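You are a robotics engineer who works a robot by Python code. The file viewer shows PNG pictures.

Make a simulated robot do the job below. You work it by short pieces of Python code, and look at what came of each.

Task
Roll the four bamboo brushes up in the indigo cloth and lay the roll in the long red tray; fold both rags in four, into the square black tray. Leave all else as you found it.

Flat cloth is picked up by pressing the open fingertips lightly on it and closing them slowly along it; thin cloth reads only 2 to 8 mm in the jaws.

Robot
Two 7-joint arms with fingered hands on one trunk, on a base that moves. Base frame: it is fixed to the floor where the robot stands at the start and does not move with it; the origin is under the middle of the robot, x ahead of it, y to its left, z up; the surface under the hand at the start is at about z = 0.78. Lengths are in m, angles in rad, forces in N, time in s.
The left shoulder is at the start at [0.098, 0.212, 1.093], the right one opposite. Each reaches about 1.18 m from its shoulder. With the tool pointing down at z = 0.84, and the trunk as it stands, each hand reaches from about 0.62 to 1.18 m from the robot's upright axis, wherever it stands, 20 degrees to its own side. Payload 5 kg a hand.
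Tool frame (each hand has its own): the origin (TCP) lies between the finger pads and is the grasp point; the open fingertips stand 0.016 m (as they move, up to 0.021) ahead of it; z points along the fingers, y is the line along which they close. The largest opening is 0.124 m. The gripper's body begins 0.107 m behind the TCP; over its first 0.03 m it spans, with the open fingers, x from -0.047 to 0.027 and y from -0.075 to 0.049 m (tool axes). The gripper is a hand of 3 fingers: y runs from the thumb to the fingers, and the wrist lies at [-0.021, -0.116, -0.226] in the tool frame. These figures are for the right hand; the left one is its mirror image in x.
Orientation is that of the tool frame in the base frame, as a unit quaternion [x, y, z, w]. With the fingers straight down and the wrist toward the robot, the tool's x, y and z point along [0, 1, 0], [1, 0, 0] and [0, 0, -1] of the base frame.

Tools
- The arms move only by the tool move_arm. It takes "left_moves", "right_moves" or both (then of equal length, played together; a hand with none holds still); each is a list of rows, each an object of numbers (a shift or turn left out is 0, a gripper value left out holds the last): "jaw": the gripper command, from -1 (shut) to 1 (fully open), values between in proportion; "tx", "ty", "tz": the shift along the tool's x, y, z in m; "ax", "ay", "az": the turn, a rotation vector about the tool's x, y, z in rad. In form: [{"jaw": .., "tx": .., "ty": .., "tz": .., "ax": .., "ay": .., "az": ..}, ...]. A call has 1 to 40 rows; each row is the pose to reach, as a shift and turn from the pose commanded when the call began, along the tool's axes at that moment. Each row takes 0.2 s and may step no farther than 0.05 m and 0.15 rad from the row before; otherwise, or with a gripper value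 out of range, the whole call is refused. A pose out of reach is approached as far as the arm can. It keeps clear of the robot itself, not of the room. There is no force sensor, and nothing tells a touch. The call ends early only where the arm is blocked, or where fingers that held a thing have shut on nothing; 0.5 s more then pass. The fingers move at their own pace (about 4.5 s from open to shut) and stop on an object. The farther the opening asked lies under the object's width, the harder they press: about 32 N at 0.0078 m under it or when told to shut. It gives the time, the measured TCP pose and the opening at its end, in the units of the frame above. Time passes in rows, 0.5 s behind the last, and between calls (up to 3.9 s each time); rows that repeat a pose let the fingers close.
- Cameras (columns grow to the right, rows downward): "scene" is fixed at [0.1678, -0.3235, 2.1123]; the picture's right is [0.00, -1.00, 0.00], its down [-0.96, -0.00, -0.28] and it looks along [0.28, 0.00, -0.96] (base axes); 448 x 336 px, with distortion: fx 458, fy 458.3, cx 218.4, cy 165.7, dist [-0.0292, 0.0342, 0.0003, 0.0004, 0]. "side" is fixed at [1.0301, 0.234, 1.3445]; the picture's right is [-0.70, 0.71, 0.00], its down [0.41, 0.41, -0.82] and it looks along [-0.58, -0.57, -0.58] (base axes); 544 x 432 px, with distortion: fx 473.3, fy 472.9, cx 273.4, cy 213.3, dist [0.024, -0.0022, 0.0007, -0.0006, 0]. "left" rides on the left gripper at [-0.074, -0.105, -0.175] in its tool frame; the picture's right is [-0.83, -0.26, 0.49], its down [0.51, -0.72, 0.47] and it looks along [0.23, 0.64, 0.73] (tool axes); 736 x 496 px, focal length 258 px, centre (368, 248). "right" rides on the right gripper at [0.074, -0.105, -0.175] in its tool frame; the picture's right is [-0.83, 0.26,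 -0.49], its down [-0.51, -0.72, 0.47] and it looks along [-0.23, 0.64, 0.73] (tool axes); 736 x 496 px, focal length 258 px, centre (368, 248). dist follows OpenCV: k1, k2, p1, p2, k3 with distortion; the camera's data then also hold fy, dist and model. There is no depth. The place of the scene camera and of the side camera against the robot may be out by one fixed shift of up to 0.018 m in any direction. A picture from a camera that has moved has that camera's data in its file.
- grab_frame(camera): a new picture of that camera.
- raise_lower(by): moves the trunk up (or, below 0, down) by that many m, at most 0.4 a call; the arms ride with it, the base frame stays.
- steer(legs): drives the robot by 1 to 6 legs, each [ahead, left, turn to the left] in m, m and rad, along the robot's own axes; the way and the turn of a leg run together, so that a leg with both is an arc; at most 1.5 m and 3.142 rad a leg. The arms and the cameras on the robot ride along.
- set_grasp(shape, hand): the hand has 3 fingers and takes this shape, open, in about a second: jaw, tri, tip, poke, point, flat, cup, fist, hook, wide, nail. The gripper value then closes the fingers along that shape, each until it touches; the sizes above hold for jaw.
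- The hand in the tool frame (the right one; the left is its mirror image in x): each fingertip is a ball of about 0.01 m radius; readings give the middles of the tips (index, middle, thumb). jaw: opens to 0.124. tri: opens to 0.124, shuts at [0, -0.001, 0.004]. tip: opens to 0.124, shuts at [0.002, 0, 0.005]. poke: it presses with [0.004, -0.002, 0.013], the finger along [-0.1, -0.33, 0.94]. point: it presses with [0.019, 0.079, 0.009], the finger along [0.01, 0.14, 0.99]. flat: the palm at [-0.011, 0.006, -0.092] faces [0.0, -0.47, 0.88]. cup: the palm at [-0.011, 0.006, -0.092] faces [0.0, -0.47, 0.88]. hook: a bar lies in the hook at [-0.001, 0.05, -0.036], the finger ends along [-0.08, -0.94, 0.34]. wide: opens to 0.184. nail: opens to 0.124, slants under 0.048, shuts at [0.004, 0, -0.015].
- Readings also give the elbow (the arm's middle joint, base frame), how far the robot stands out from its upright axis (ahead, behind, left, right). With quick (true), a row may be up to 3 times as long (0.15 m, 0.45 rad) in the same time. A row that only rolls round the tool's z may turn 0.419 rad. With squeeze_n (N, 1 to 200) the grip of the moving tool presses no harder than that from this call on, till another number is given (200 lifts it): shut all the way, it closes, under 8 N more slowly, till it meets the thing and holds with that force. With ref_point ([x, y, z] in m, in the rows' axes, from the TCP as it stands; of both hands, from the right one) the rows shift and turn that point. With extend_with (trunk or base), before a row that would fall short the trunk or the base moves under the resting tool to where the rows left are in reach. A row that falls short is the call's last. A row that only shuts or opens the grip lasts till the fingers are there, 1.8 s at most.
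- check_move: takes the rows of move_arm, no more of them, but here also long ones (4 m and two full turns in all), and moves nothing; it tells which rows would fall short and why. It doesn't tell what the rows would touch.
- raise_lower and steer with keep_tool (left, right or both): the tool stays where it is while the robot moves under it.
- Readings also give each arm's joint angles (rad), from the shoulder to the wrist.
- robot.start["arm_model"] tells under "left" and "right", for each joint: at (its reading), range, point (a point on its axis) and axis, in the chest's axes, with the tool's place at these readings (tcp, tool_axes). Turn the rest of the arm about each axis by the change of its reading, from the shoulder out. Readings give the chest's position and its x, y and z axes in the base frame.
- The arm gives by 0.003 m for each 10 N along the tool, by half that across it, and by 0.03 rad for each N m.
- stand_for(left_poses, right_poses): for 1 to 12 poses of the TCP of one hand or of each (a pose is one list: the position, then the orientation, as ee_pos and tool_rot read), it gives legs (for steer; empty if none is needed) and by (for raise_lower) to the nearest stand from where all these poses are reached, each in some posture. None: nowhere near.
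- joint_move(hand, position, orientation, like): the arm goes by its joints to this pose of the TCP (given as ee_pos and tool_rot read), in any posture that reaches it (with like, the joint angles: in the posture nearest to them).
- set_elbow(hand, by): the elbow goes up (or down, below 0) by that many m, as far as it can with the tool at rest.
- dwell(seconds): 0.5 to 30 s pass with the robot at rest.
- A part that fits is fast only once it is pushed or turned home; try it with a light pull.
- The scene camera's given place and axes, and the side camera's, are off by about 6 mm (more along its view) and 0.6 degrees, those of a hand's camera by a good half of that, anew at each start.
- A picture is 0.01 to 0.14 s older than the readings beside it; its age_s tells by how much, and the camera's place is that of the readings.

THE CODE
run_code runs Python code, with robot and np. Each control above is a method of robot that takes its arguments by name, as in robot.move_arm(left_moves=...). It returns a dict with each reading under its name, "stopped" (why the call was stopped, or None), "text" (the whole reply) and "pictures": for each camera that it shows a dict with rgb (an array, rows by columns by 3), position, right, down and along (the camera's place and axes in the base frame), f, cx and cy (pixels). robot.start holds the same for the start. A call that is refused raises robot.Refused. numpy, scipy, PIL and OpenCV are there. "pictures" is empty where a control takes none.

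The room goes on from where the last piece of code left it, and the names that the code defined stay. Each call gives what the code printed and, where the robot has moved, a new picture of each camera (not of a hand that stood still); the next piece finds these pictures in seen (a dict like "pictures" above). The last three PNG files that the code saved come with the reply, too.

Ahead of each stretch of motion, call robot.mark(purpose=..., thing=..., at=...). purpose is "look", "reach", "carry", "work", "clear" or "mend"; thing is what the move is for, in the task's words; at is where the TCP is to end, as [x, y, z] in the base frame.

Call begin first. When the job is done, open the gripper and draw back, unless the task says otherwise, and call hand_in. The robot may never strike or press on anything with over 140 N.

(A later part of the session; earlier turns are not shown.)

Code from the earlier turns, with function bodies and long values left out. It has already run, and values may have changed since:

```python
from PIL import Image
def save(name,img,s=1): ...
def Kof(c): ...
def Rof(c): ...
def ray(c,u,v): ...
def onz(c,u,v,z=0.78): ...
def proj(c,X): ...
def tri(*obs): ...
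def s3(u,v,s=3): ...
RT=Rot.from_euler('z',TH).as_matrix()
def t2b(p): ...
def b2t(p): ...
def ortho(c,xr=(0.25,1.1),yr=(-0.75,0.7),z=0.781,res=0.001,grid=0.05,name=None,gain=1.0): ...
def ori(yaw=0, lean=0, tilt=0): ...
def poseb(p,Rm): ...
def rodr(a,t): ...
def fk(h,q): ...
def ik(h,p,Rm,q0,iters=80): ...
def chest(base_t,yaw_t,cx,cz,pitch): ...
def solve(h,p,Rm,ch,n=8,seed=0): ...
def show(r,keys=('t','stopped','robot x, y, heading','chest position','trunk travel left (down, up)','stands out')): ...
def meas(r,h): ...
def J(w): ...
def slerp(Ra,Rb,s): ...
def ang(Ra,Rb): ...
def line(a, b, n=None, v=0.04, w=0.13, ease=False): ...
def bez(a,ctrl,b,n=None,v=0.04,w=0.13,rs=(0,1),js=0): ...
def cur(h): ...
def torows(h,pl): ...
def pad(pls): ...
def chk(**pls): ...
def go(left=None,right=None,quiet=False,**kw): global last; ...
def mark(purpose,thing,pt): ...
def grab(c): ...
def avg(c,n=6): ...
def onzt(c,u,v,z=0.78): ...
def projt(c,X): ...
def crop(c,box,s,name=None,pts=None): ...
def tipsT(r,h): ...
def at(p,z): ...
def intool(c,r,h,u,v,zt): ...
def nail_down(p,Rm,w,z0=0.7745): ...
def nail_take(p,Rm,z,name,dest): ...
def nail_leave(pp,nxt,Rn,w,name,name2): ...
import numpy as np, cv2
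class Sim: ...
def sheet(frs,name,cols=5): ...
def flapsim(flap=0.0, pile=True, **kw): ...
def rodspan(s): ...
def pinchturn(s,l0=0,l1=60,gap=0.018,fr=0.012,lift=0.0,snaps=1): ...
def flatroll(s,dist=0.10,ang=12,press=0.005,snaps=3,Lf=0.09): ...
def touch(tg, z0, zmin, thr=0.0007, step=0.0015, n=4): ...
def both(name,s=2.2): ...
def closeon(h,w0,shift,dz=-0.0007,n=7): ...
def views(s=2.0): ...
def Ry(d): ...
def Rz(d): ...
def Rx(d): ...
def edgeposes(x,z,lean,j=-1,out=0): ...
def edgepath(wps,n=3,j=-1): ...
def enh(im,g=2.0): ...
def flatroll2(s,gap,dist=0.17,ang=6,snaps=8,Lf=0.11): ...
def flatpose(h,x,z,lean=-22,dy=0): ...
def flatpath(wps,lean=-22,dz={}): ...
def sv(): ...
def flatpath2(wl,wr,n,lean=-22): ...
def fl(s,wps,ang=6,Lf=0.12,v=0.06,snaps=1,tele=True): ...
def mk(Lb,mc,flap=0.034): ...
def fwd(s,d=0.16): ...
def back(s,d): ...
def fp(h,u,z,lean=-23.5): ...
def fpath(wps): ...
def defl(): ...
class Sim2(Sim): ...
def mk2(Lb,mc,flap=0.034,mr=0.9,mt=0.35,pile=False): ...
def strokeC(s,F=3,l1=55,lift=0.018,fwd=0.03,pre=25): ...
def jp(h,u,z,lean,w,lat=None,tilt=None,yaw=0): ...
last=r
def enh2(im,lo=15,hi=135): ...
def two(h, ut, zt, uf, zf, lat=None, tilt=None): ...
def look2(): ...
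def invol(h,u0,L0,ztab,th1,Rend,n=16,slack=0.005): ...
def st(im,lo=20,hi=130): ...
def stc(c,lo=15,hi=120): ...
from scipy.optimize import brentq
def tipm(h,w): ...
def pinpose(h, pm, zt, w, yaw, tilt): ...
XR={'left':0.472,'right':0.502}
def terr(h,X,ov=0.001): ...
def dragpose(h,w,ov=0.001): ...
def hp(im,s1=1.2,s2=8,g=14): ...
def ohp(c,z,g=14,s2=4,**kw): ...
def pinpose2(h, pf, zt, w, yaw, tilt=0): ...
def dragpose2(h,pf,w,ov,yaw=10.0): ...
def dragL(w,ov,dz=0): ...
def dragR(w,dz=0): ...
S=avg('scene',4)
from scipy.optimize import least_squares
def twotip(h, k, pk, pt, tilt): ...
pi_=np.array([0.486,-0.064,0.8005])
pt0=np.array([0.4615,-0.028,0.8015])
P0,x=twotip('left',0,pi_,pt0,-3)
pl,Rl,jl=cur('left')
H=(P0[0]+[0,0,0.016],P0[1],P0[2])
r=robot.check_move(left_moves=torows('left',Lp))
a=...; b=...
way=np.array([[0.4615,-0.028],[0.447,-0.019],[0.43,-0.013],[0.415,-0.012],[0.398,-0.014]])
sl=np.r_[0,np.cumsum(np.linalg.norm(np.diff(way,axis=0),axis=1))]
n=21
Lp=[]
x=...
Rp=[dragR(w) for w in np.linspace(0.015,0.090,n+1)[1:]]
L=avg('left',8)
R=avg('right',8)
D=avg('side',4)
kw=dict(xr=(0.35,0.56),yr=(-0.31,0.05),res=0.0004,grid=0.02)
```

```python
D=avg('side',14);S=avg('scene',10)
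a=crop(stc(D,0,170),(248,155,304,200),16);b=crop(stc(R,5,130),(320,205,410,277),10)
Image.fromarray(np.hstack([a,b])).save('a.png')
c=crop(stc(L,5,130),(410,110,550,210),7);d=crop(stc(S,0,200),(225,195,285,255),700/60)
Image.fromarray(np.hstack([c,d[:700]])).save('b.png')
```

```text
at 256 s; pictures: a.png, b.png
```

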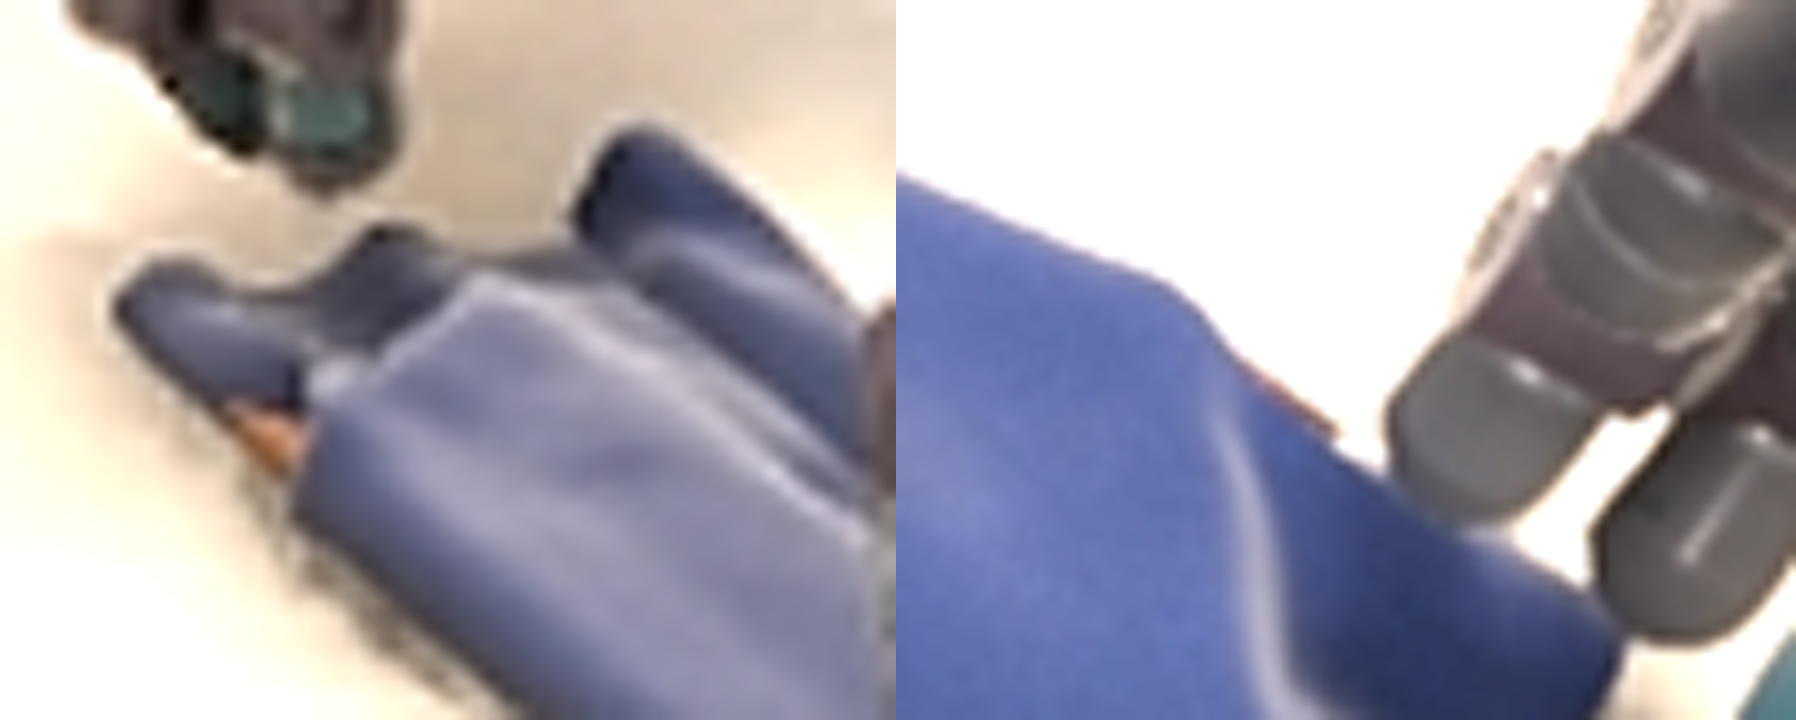

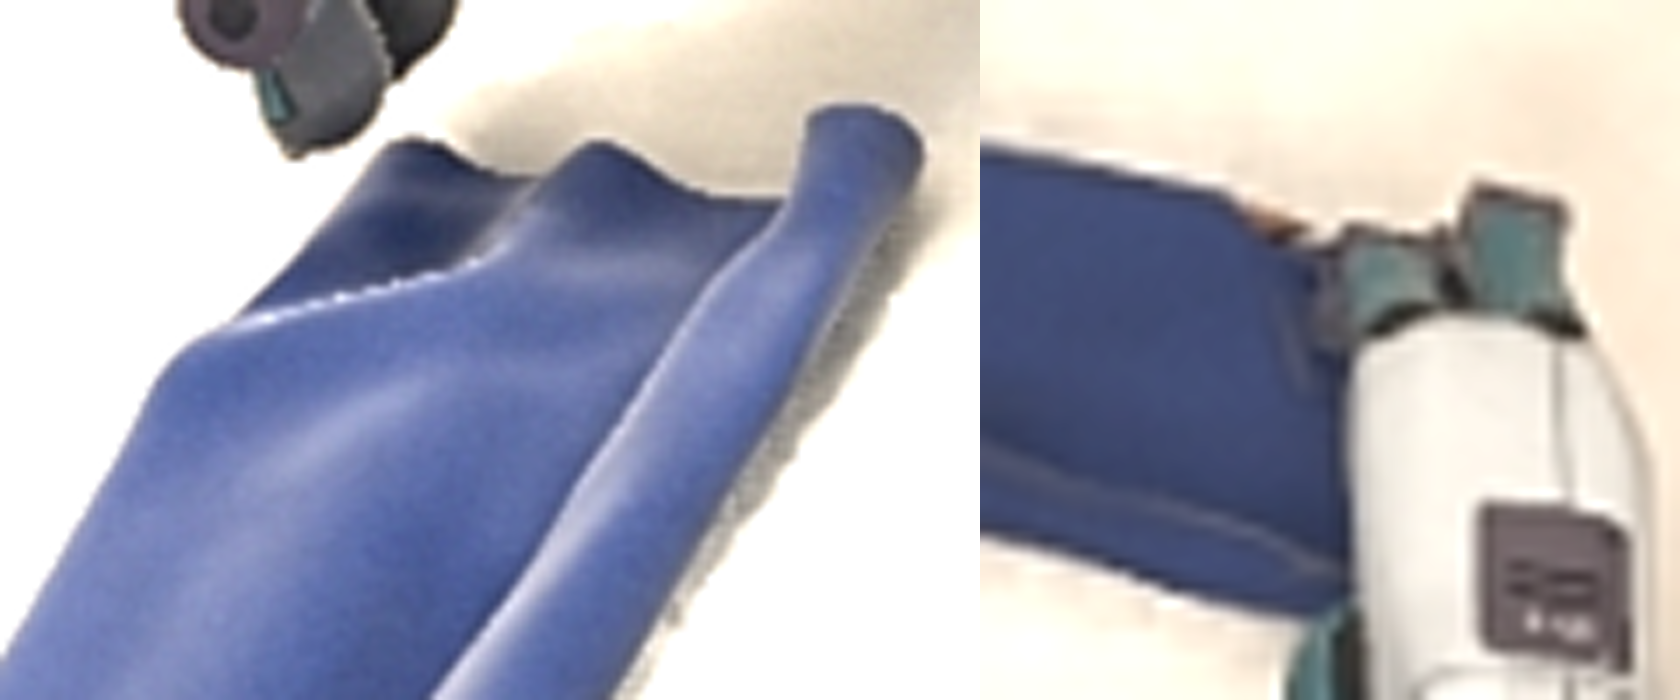

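```python
L=avg('left',20);R=avg('right',20)
def tex(c,s2=2.5):
    x=np.log(c['rgb'].astype(np.float32).mean(2)+5);y=x-cv2.GaussianBlur(x,(0,0),s2)
    d=dict(c);d['rgb']=np.repeat(np.clip(y*12*128+128,0,255).astype(np.uint8)[...,None],3,2);return d
Lt=tex(L);Rt=tex(R)
kw2=dict(xr=(0.40,0.56),yr=(-0.28,0.03),res=0.0005,grid=0)
def nccmap(a,b,s=(14,6)):
    a=np.clip(a.astype(np.float32)-128,-25,25);b=np.clip(b.astype(np.float32)-128,-25,25)
    g=lambda x:cv2.GaussianBlur(x,(0,0),sigmaX=s[0],sigmaY=s[1])
    return g(a*b)/np.sqrt(g(a*a)*g(b*b)+1e-3)
best=[]
zs=np.arange(0.776,0.812,0.0007)
Ro=[ortho(Rt,z=z,**kw2)[...,0] for z in zs]
for dx in np.arange(-0.002,0.0081,0.0005):
    k=dict(kw2);k['xr']=(0.40+dx,0.56+dx)
    vol=[]
    for z,b in zip(zs,Ro):
        a=ortho(Lt,z=z+0.003,**k)[...,0];h=min(a.shape[0],b.shape[0]);vol.append(nccmap(a[:h],b[:h])[:318])
    vol=np.array(vol);m=vol.max(0);sc=m[110:200,160:440].mean();best.append((sc,dx,vol));print(round(dx,4),round(float(sc),3),end=' | ')
sc,dx,vol=max(best,key=lambda t:t[0])
zi=zs[vol.argmax(0)];im=cv2.applyColorMap(np.clip((zi-0.776)/0.036*255,0,255).astype(np.uint8),cv2.COLORMAP_JET)[...,::-1]
im=(im*np.clip(vol.max(0)*2,0,1)[...,None]).astype(np.uint8)
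Image.fromarray(cv2.resize(np.vstack([im,ortho(Rt,z=0.79,**kw2),ortho(Lt,z=0.793,**kw2)]),None,fx=1.5,fy=1.5)).save('o1.png')
```

```text
-0.002 0.69 | -0.0015 0.707 | -0.001 0.719 | -0.0005 0.728 | 0.0 0.733 | 0.0005 0.724 | 0.001 0.699 | 0.0015 0.667 | 0.002 0.638 | 0.0025 0.609 | 0.003 0.577 | 0.0035 0.546 | 0.004 0.513 | 0.0045 0.479 | 0.005 0.444 | 0.0055 0.407 | 0.006 0.369 | 0.0065 0.333 | 0.007 0.304 | 0.0075 0.282 | 0.008 0.269 |
at 256 s; pictures: o1.png
```

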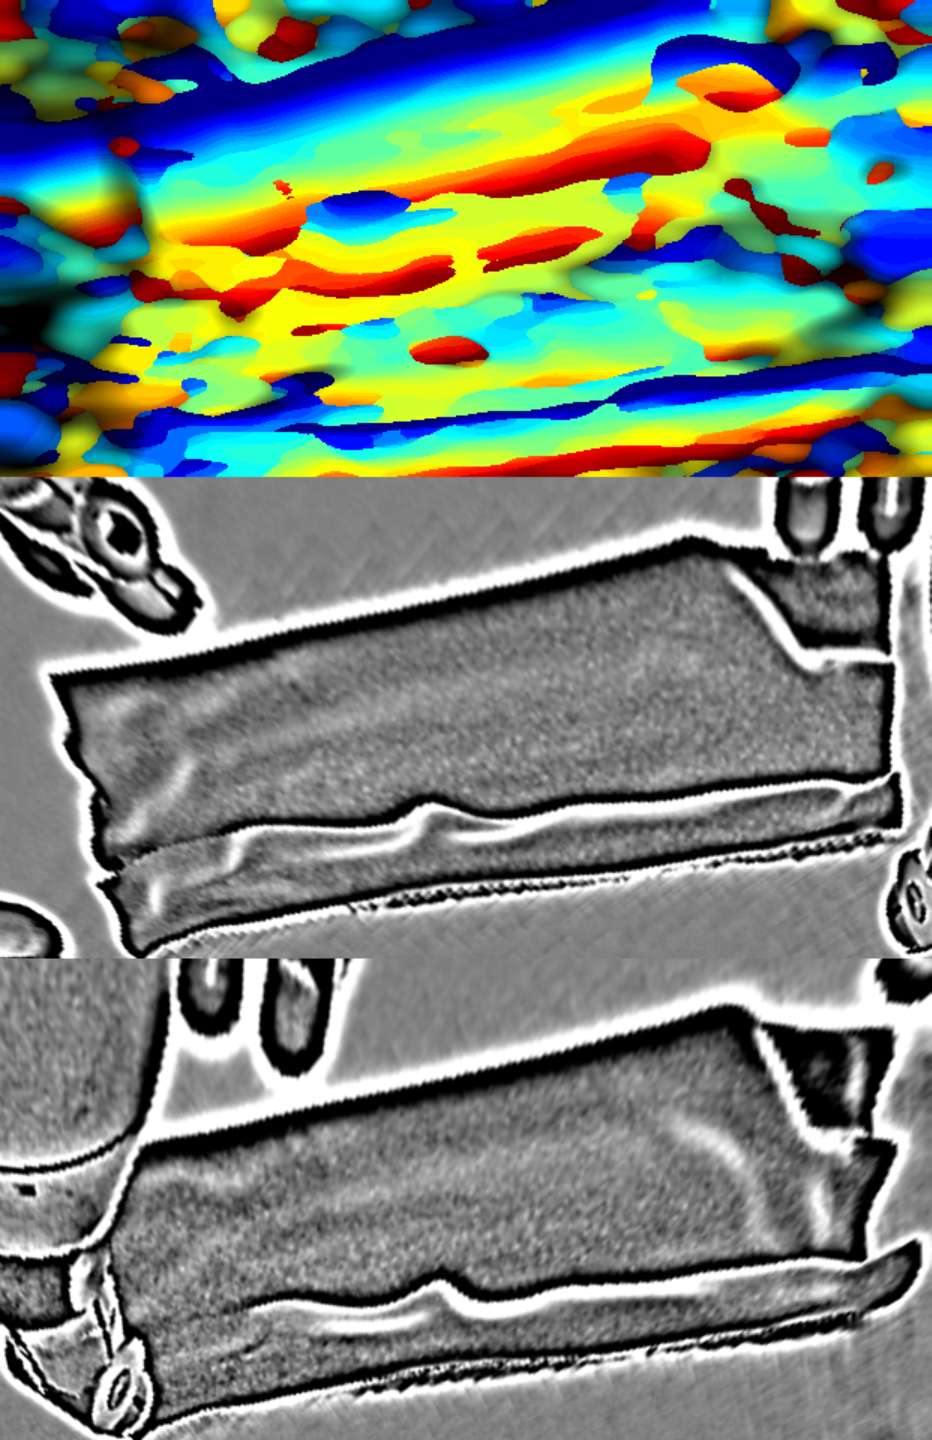

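```python
def orthof(c,img,xs,ys,z):
    Y,X=np.meshgrid(ys,xs);W=np.stack([X,Y,np.full_like(X,z)],-1).reshape(-1,3)@RT.T
    Xc=(W-c['position'])@Rof(c).T;x=Xc[:,0]/Xc[:,2];y=Xc[:,1]/Xc[:,2]
    k=np.array(c.get('dist',np.zeros(5)),float);r2=x*x+y*y;f=1+k[0]*r2+k[1]*r2*r2
    u=c['f']*x*f+c['cx'];v=c.get('fy',c['f'])*y*f+c['cy']
    return cv2.remap(img,u.reshape(X.shape).astype(np.float32),v.reshape(X.shape).astype(np.float32),cv2.INTER_CUBIC)
def texf(c,lim=0.035):
    x=np.log(c['rgb'].astype(np.float32).sum(2)+15);y=x-cv2.GaussianBlur(x,(0,0),1.6)
    e=np.sqrt(cv2.GaussianBlur(y*y,(0,0),1.5));m=cv2.erode((e<lim).astype(np.float32),np.ones((3,3)))
    return (y/(e+0.003)*m).astype(np.float32)
tl=texf(L,0.02);tr=texf(R,0.02)
xs=np.arange(0.55,0.41,-0.0005);ys=np.arange(0.02,-0.27,-0.0005);zs=np.arange(0.774,0.812,0.0006)
Ro=[orthof(R,tr,xs,ys,z) for z in zs]
def vol_(dx,s=(12,5)):
    g=lambda x:cv2.GaussianBlur(x,(0,0),sigmaX=s[0],sigmaY=s[1]);out=[]
    for z,b in zip(zs,Ro):
        a=orthof(L,tl,xs+dx,ys,z+0.003);out.append(g(a*b)/np.sqrt((g(a*a)+0.05)*(g(b*b)+0.05)))
    return np.array(out)
res=[]
for dx in np.arange(-0.004,0.0081,0.0005):
    v=vol_(dx);sc=v.max(0)[90:180,160:440].mean();res.append((sc,dx));print(round(dx,4),round(float(sc),3),end=' | ')
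dx=max(res)[1];v=vol_(dx);zi=zs[v.argmax(0)]
im=cv2.applyColorMap(np.clip((zi-0.776)/0.03*255,0,255).astype(np.uint8),cv2.COLORMAP_JET)[...,::-1]
im=(im*np.clip((v.max(0)-0.15)*4,0,1)[...,None]).astype(np.uint8)
prof=[]
for Yq in(-0.05,-0.11,-0.19):
    j=np.argmin(abs(ys-Yq));p=v[:,:,j][::-1];prof.append(cv2.resize(np.clip(p*400,0,255).astype(np.uint8),(560,int(len(zs)*2.4*2))))
pr_=np.repeat(np.vstack(prof)[...,None],3,2)
imb=cv2.resize(im,None,fx=2,fy=2);H_=max(imb.shape[0],pr_.shape[0]);can=np.zeros((H_,imb.shape[1]+560,3),np.uint8);can[:imb.shape[0],:imb.shape[1]]=imb;can[:pr_.shape[0],imb.shape[1]:]=pr_
Image.fromarray(can).save('o1.png')
```

```text
-0.004 0.289 | -0.0035 0.305 | -0.003 0.321 | -0.0025 0.339 | -0.002 0.354 | -0.0015 0.368 | -0.001 0.387 | -0.0005 0.424 | 0.0 0.469 | 0.0005 0.476 | 0.001 0.446 | 0.0015 0.405 | 0.002 0.373 | 0.0025 0.35 | 0.003 0.334 | 0.0035 0.319 | 0.004 0.307 | 0.0045 0.298 | 0.005 0.286 | 0.0055 0.271 | 0.006 0.252 | 0.0065 0.232 | 0.007 0.211 | 0.0075 0.193 | 0.008 0.178 |
at 256 s; pictures: o1.png
```

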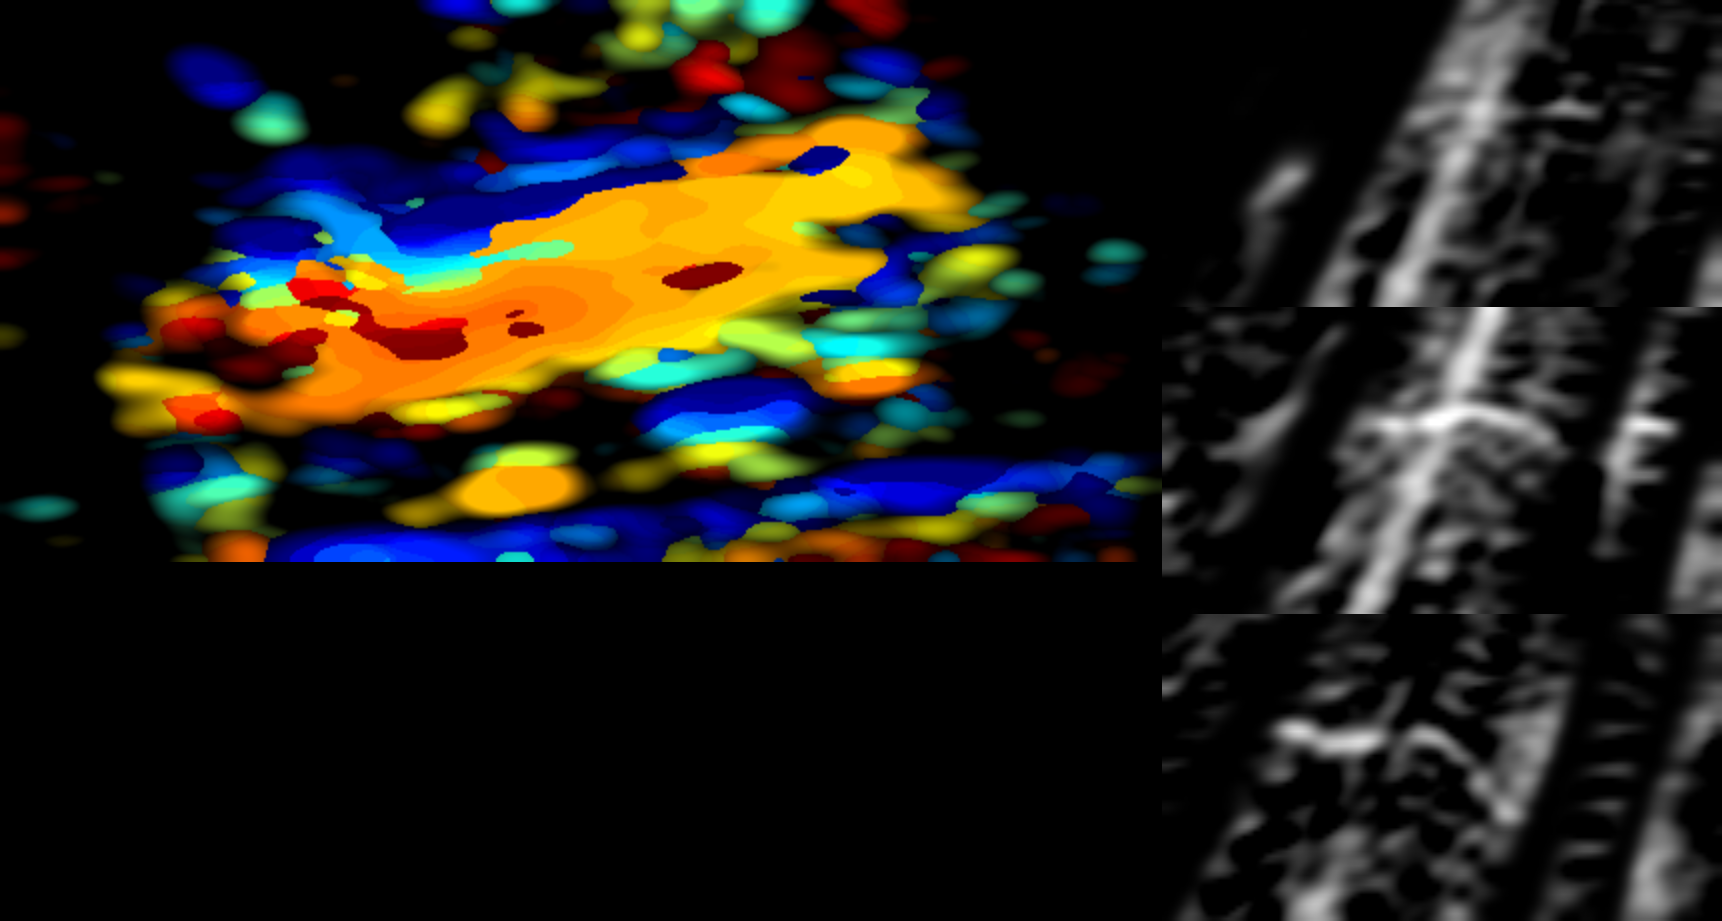

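```python
yaw=11.8;eu=np.array([np.cos(np.radians(yaw)),np.sin(np.radians(yaw)),0])
wg=0.064
def grasp_pose(h,pt,zm,tilt):
    # thumb centre at pt, middle tip centre at height zm
    t=tipm(h,wg);ln=brentq(lambda l:(pt+ori(yaw,l,tilt)@(t[1]-t[2]))[2]-zm,-30,30);Rm=ori(yaw,ln,tilt)
    return (pt-Rm@t[2],Rm,J(wg))
GL=grasp_pose('left',np.array([0.4375,-0.051,0.7940]),0.7930,9)
GR=grasp_pose('right',np.array([0.4655,-0.192,0.7910]),0.7900,-9)
print(GL[0],GL[0]+tipm('left',wg)@GL[1].T,GR[0],GR[0]+tipm('right',wg)@GR[1].T)
def appr(h,G,n=12):
    a=(G[0]+eu*0.016+[0,0,0.020],G[1],G[2])
    P=bez(cur(h),[at(a[0],0.84)],a,n=n)
    for du,dz in((0.012,0.0145),(0.007,0.0105),(0.003,0.006),(0.0005,0.002),(0,0)): P.append((G[0]+eu*du+[0,0,dz],G[1],G[2]))
    return P
Lp=appr('left',GL);Rp=appr('right',GR)
# camera separation along the way
cs=[np.linalg.norm((a[0]+a[1]@np.array([-0.074,-0.105,-0.175]))-(b[0]+b[1]@np.array([0.074,-0.105,-0.175]))) for a,b in zip(Lp,Rp)];print(np.round(cs,3))
mark('reach','roll of brushes',GR[0])
go(left=Lp,right=Rp)
print(tipsT(last,'left'),tipsT(last,'right'))
L=avg('left',3);R=avg('right',3);D=avg('side',3)
a=crop(stc(L,10,130),(300,140,736,440),2.1);b=crop(stc(R,10,130),(20,140,456,440),2.1)
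Image.fromarray(np.hstack([a,b])).save('a.png');crop(stc(D,5,160),(240,150,380,250),8,'b.png')
```

```text
[ 0.4793 -0.0417  0.799 ] [[ 0.522  -0.0427  0.7969]
 [ 0.5175 -0.0181  0.793 ]
 [ 0.4375 -0.051   0.794 ]] [ 0.5076 -0.1838  0.796 ] [[ 0.5463 -0.1658  0.7939]
 [ 0.552  -0.1901  0.79  ]
 [ 0.4655 -0.192   0.791 ]]
[0.18  0.169 0.157 0.143 0.129 0.114 0.1   0.087 0.074 0.064 0.057 0.054 0.054 0.054 0.054 0.054 0.054]
t 260.0 left at [ 0.4796 -0.0416  0.8002] err mm [0.3 0.1 1.2] rot [-0.001 -0.005 -0.002] w 0.0638 tips [[-0.0074, 0.0417, 0.0036], [0.0164, 0.0422, 0.0056], [0.0004, -0.043, 0.0025]]
t 260.0 right at [ 0.5079 -0.1839  0.797 ] err mm [ 0.4 -0.1  1. ] rot [ 0.004 -0.001 -0.001] w 0.0638 tips [[0.009, 0.0412, 0.0062], [-0.0147, 0.0422, 0.0051], [-0.0001, -0.0436, 0.0039]]
[[ 0.5221 -0.0408  0.7995]
 [ 0.5181 -0.018   0.7938]
 [ 0.4377 -0.0503  0.7959]] [[ 0.5464 -0.1658  0.7939]
 [ 0.5523 -0.1887  0.7912]
 [ 0.4653 -0.1922  0.7915]]
at 262 s; pictures: scene, right, left, side, a.png, b.png
```

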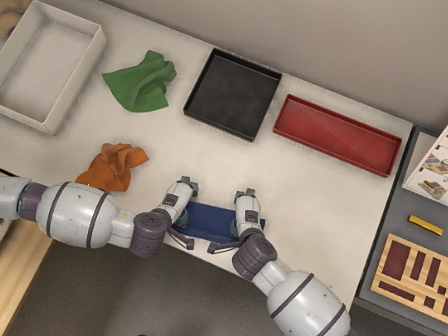

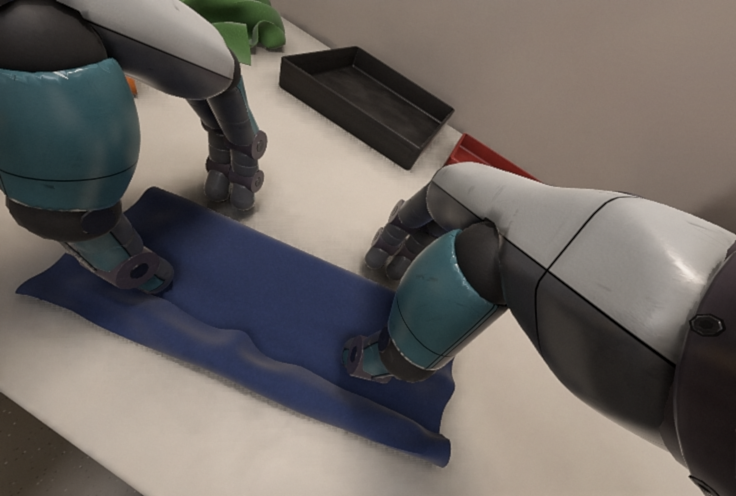

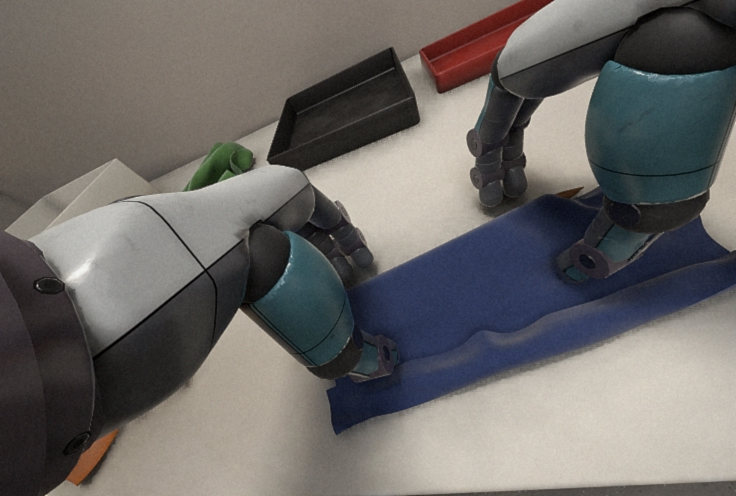

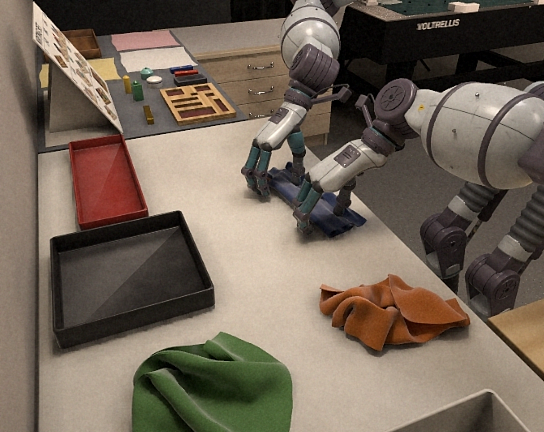

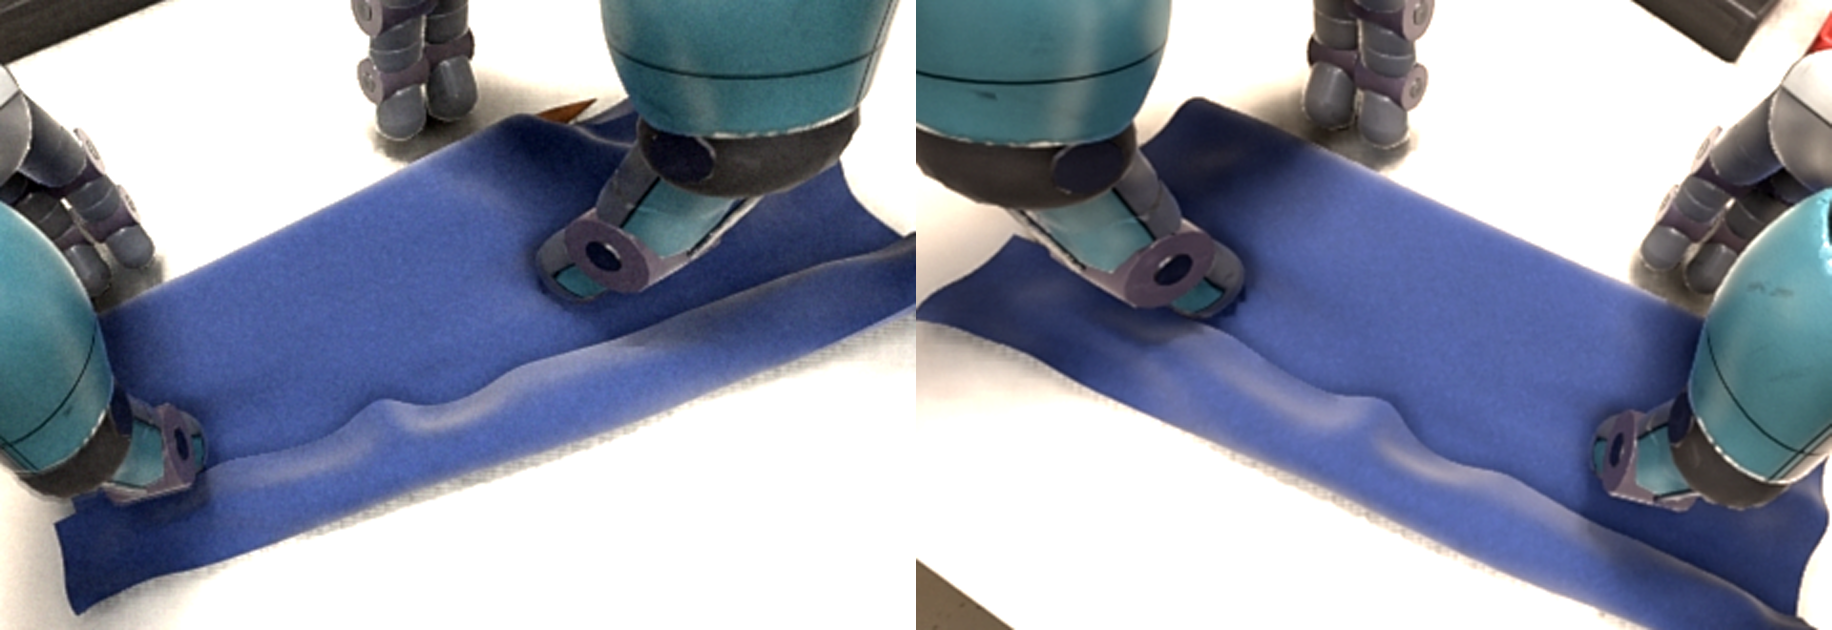

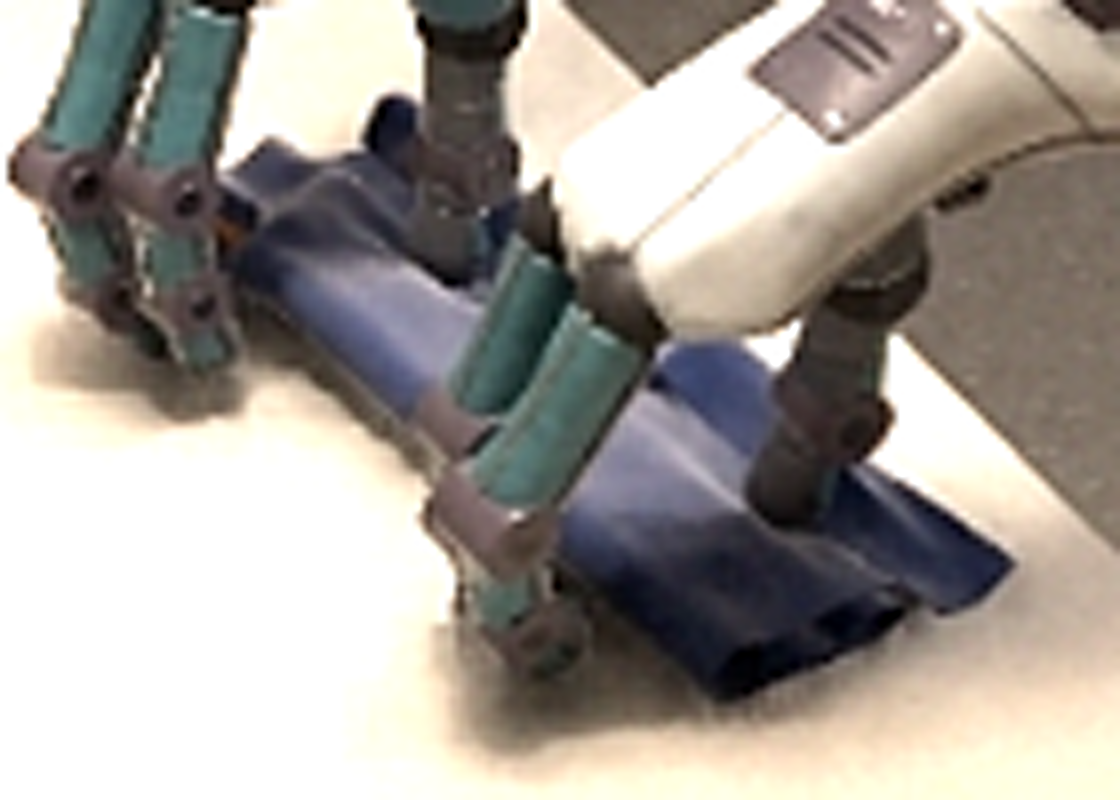

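```python
mark('reach','roll of brushes',GR[0])
Lp=[];Rp=[]
ws=np.arange(0.060,0.027,-0.003)
for w in ws:
    s=min(1,(0.064-w)/0.016)
    Lp.append((GL[0]-eu*0.006*s,GL[1],J(w)));Rp.append((GR[0]-eu*0.006*s,GR[1],J(w)))
go(left=Lp,right=Rp,squeeze_n=8)
print(tipsT(last,'left'),tipsT(last,'right'))
L=avg('left',3);R=avg('right',3);D=avg('side',3)
a=crop(stc(L,10,130),(300,140,736,440),2.1);b=crop(stc(R,10,130),(20,140,456,440),2.1)
Image.fromarray(np.hstack([a,b])).save('a.png');crop(stc(D,5,160),(240,150,380,250),8,'b.png')
```

```text
t 265.9 left at [ 0.4741 -0.0427  0.8004] err mm [0.6 0.2 1.4] rot [-0.003 -0.004 -0.   ] w 0.032 tips [[-0.0089, 0.0258, 0.0051], [0.0149, 0.0253, 0.0053], [0.0004, -0.0244, 0.0037]]
t 265.9 right at [ 0.5023 -0.1853  0.7968] err mm [ 0.6 -0.3  0.8] rot [ 0.002 -0.004 -0.001] w 0.0341 tips [[0.0081, 0.0257, 0.0053], [-0.0157, 0.0286, 0.0046], [0.0001, -0.0252, 0.0025]]
[[ 0.5014 -0.0468  0.7978]
 [ 0.4963 -0.0239  0.7938]
 [ 0.4504 -0.0479  0.7957]] [[ 0.5258 -0.1714  0.7939]
 [ 0.5336 -0.1939  0.791 ]
 [ 0.4776 -0.1899  0.7933]]
at 266 s; pictures: scene, right, left, side, a.png, b.png
```

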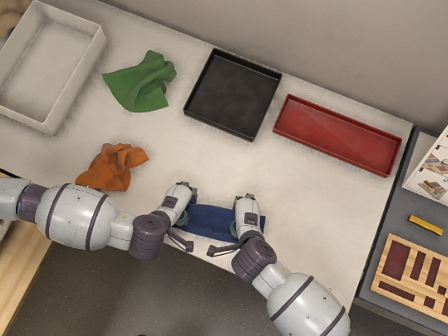

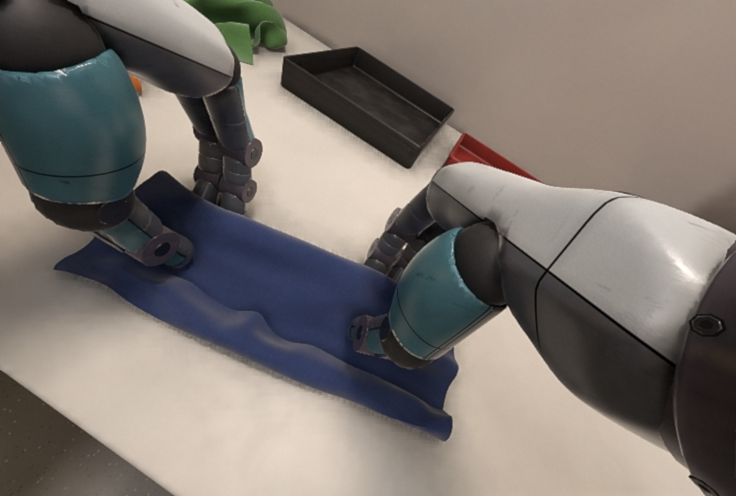

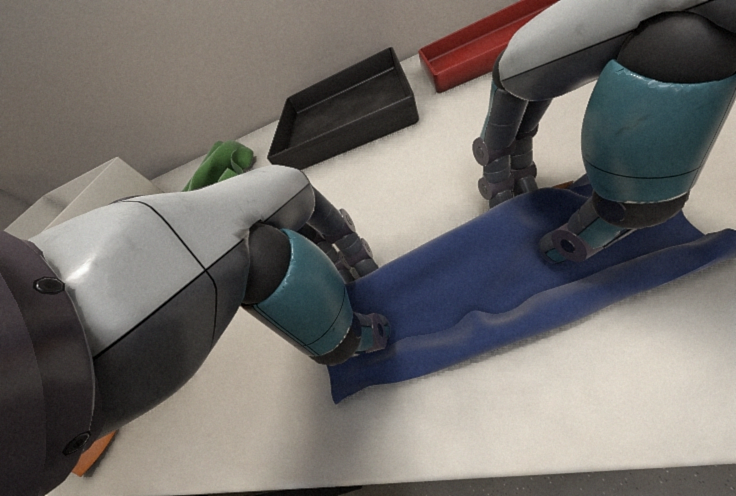

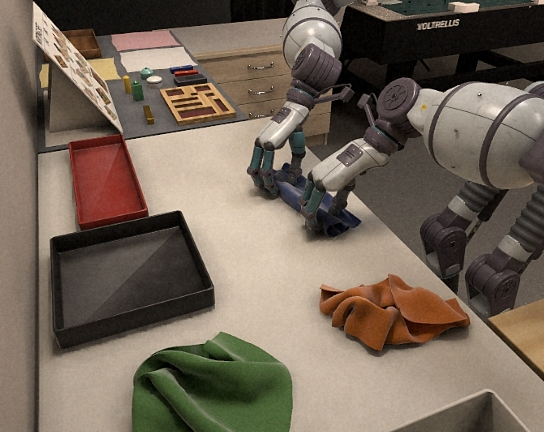

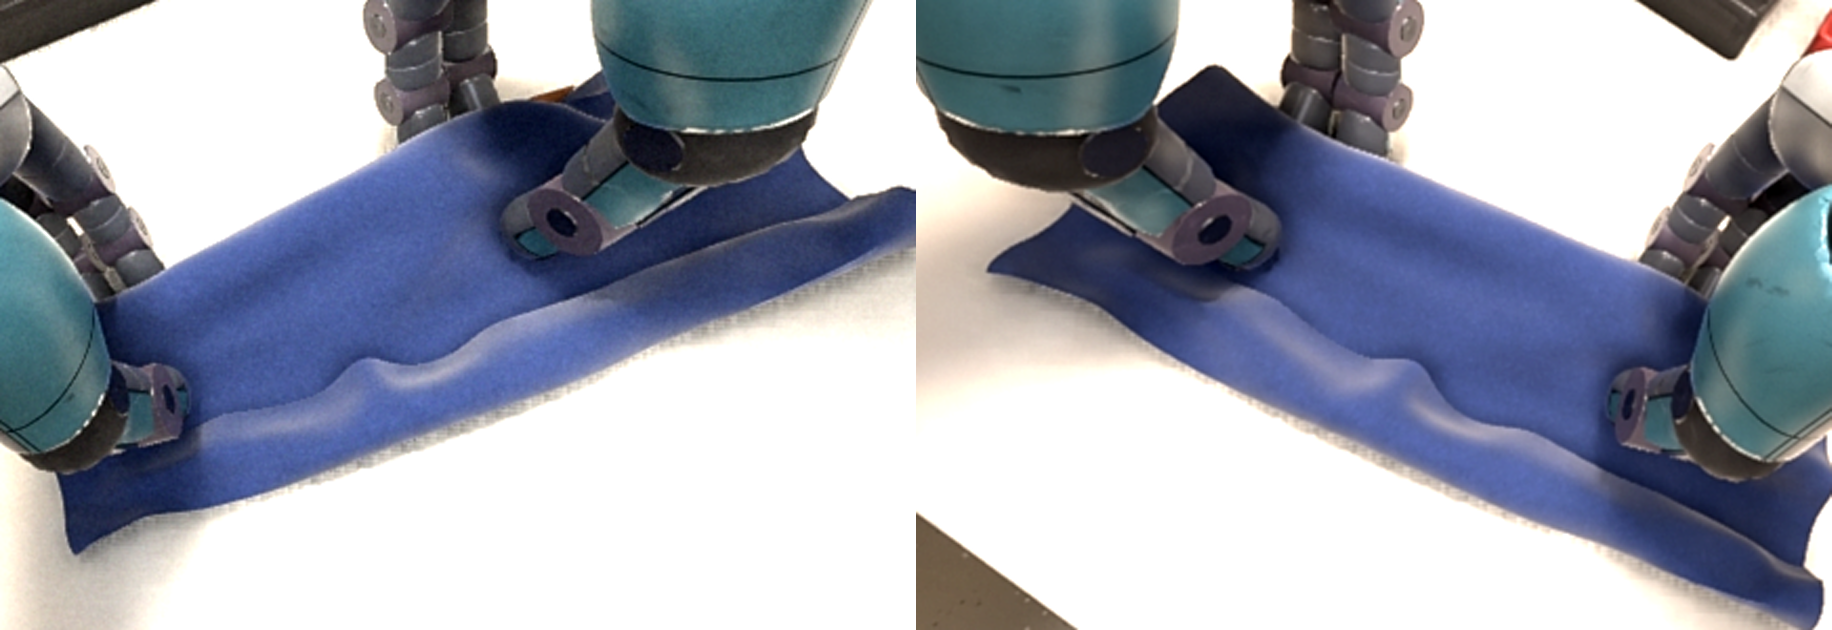

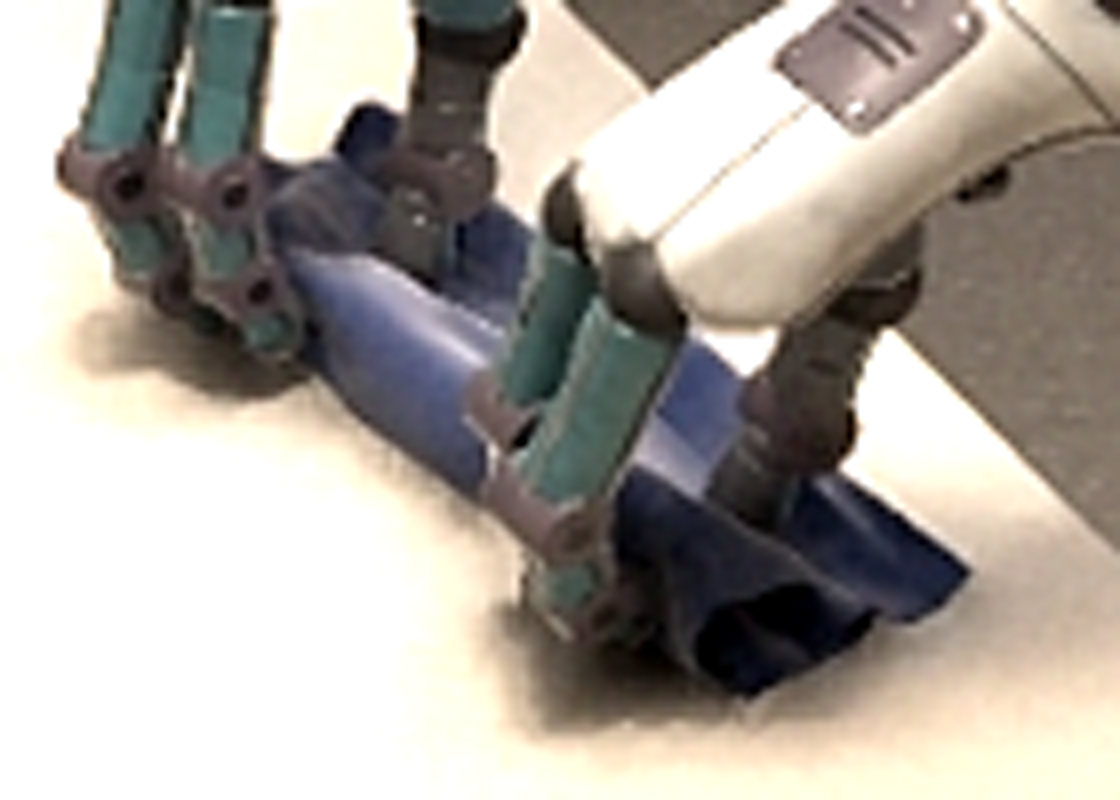

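```python
pl,Rl,_=cur('left');pr,Rr,_=cur('right')
ws=[0.027,0.024,0.021,0.018,0.015,0.015,0.015]
go(left=[(pl,Rl,J(w)) for w in ws],right=[(pr,Rr,J(w)) for w in ws],squeeze_n=8)
print(tipsT(last,'left'),tipsT(last,'right'))
L=avg('left',3);R=avg('right',3);D=avg('side',3)
a=crop(stc(L,10,130),(300,140,736,440),2.1);b=crop(stc(R,10,130),(20,140,456,440),2.1)
Image.fromarray(np.hstack([a,b])).save('a.png');crop(stc(D,0,130),(240,150,380,250),8,'b.png')
```

```text
t 267.4 left at [ 0.474  -0.0427  0.8003] err mm [0.6 0.2 1.3] rot [-0.003 -0.004 -0.   ] w 0.032 tips [[-0.0089, 0.0258, 0.0051], [0.0149, 0.0253, 0.0053], [0.0004, -0.0244, 0.0037]]
t 267.4 right at [ 0.5022 -0.1852  0.7967] err mm [ 0.5 -0.2  0.7] rot [ 0.002 -0.004 -0.001] w 0.0342 tips [[0.0081, 0.0257, 0.0053], [-0.0157, 0.0286, 0.0046], [-0.0001, -0.0264, 0.0034]]
[[ 0.5013 -0.0468  0.7977]
 [ 0.4962 -0.024   0.7937]
 [ 0.4503 -0.0479  0.7956]] [[ 0.5257 -0.1713  0.7938]
 [ 0.5334 -0.1938  0.7909]
 [ 0.4764 -0.1901  0.7923]]
at 267 s; pictures: scene, side, a.png, b.png
```

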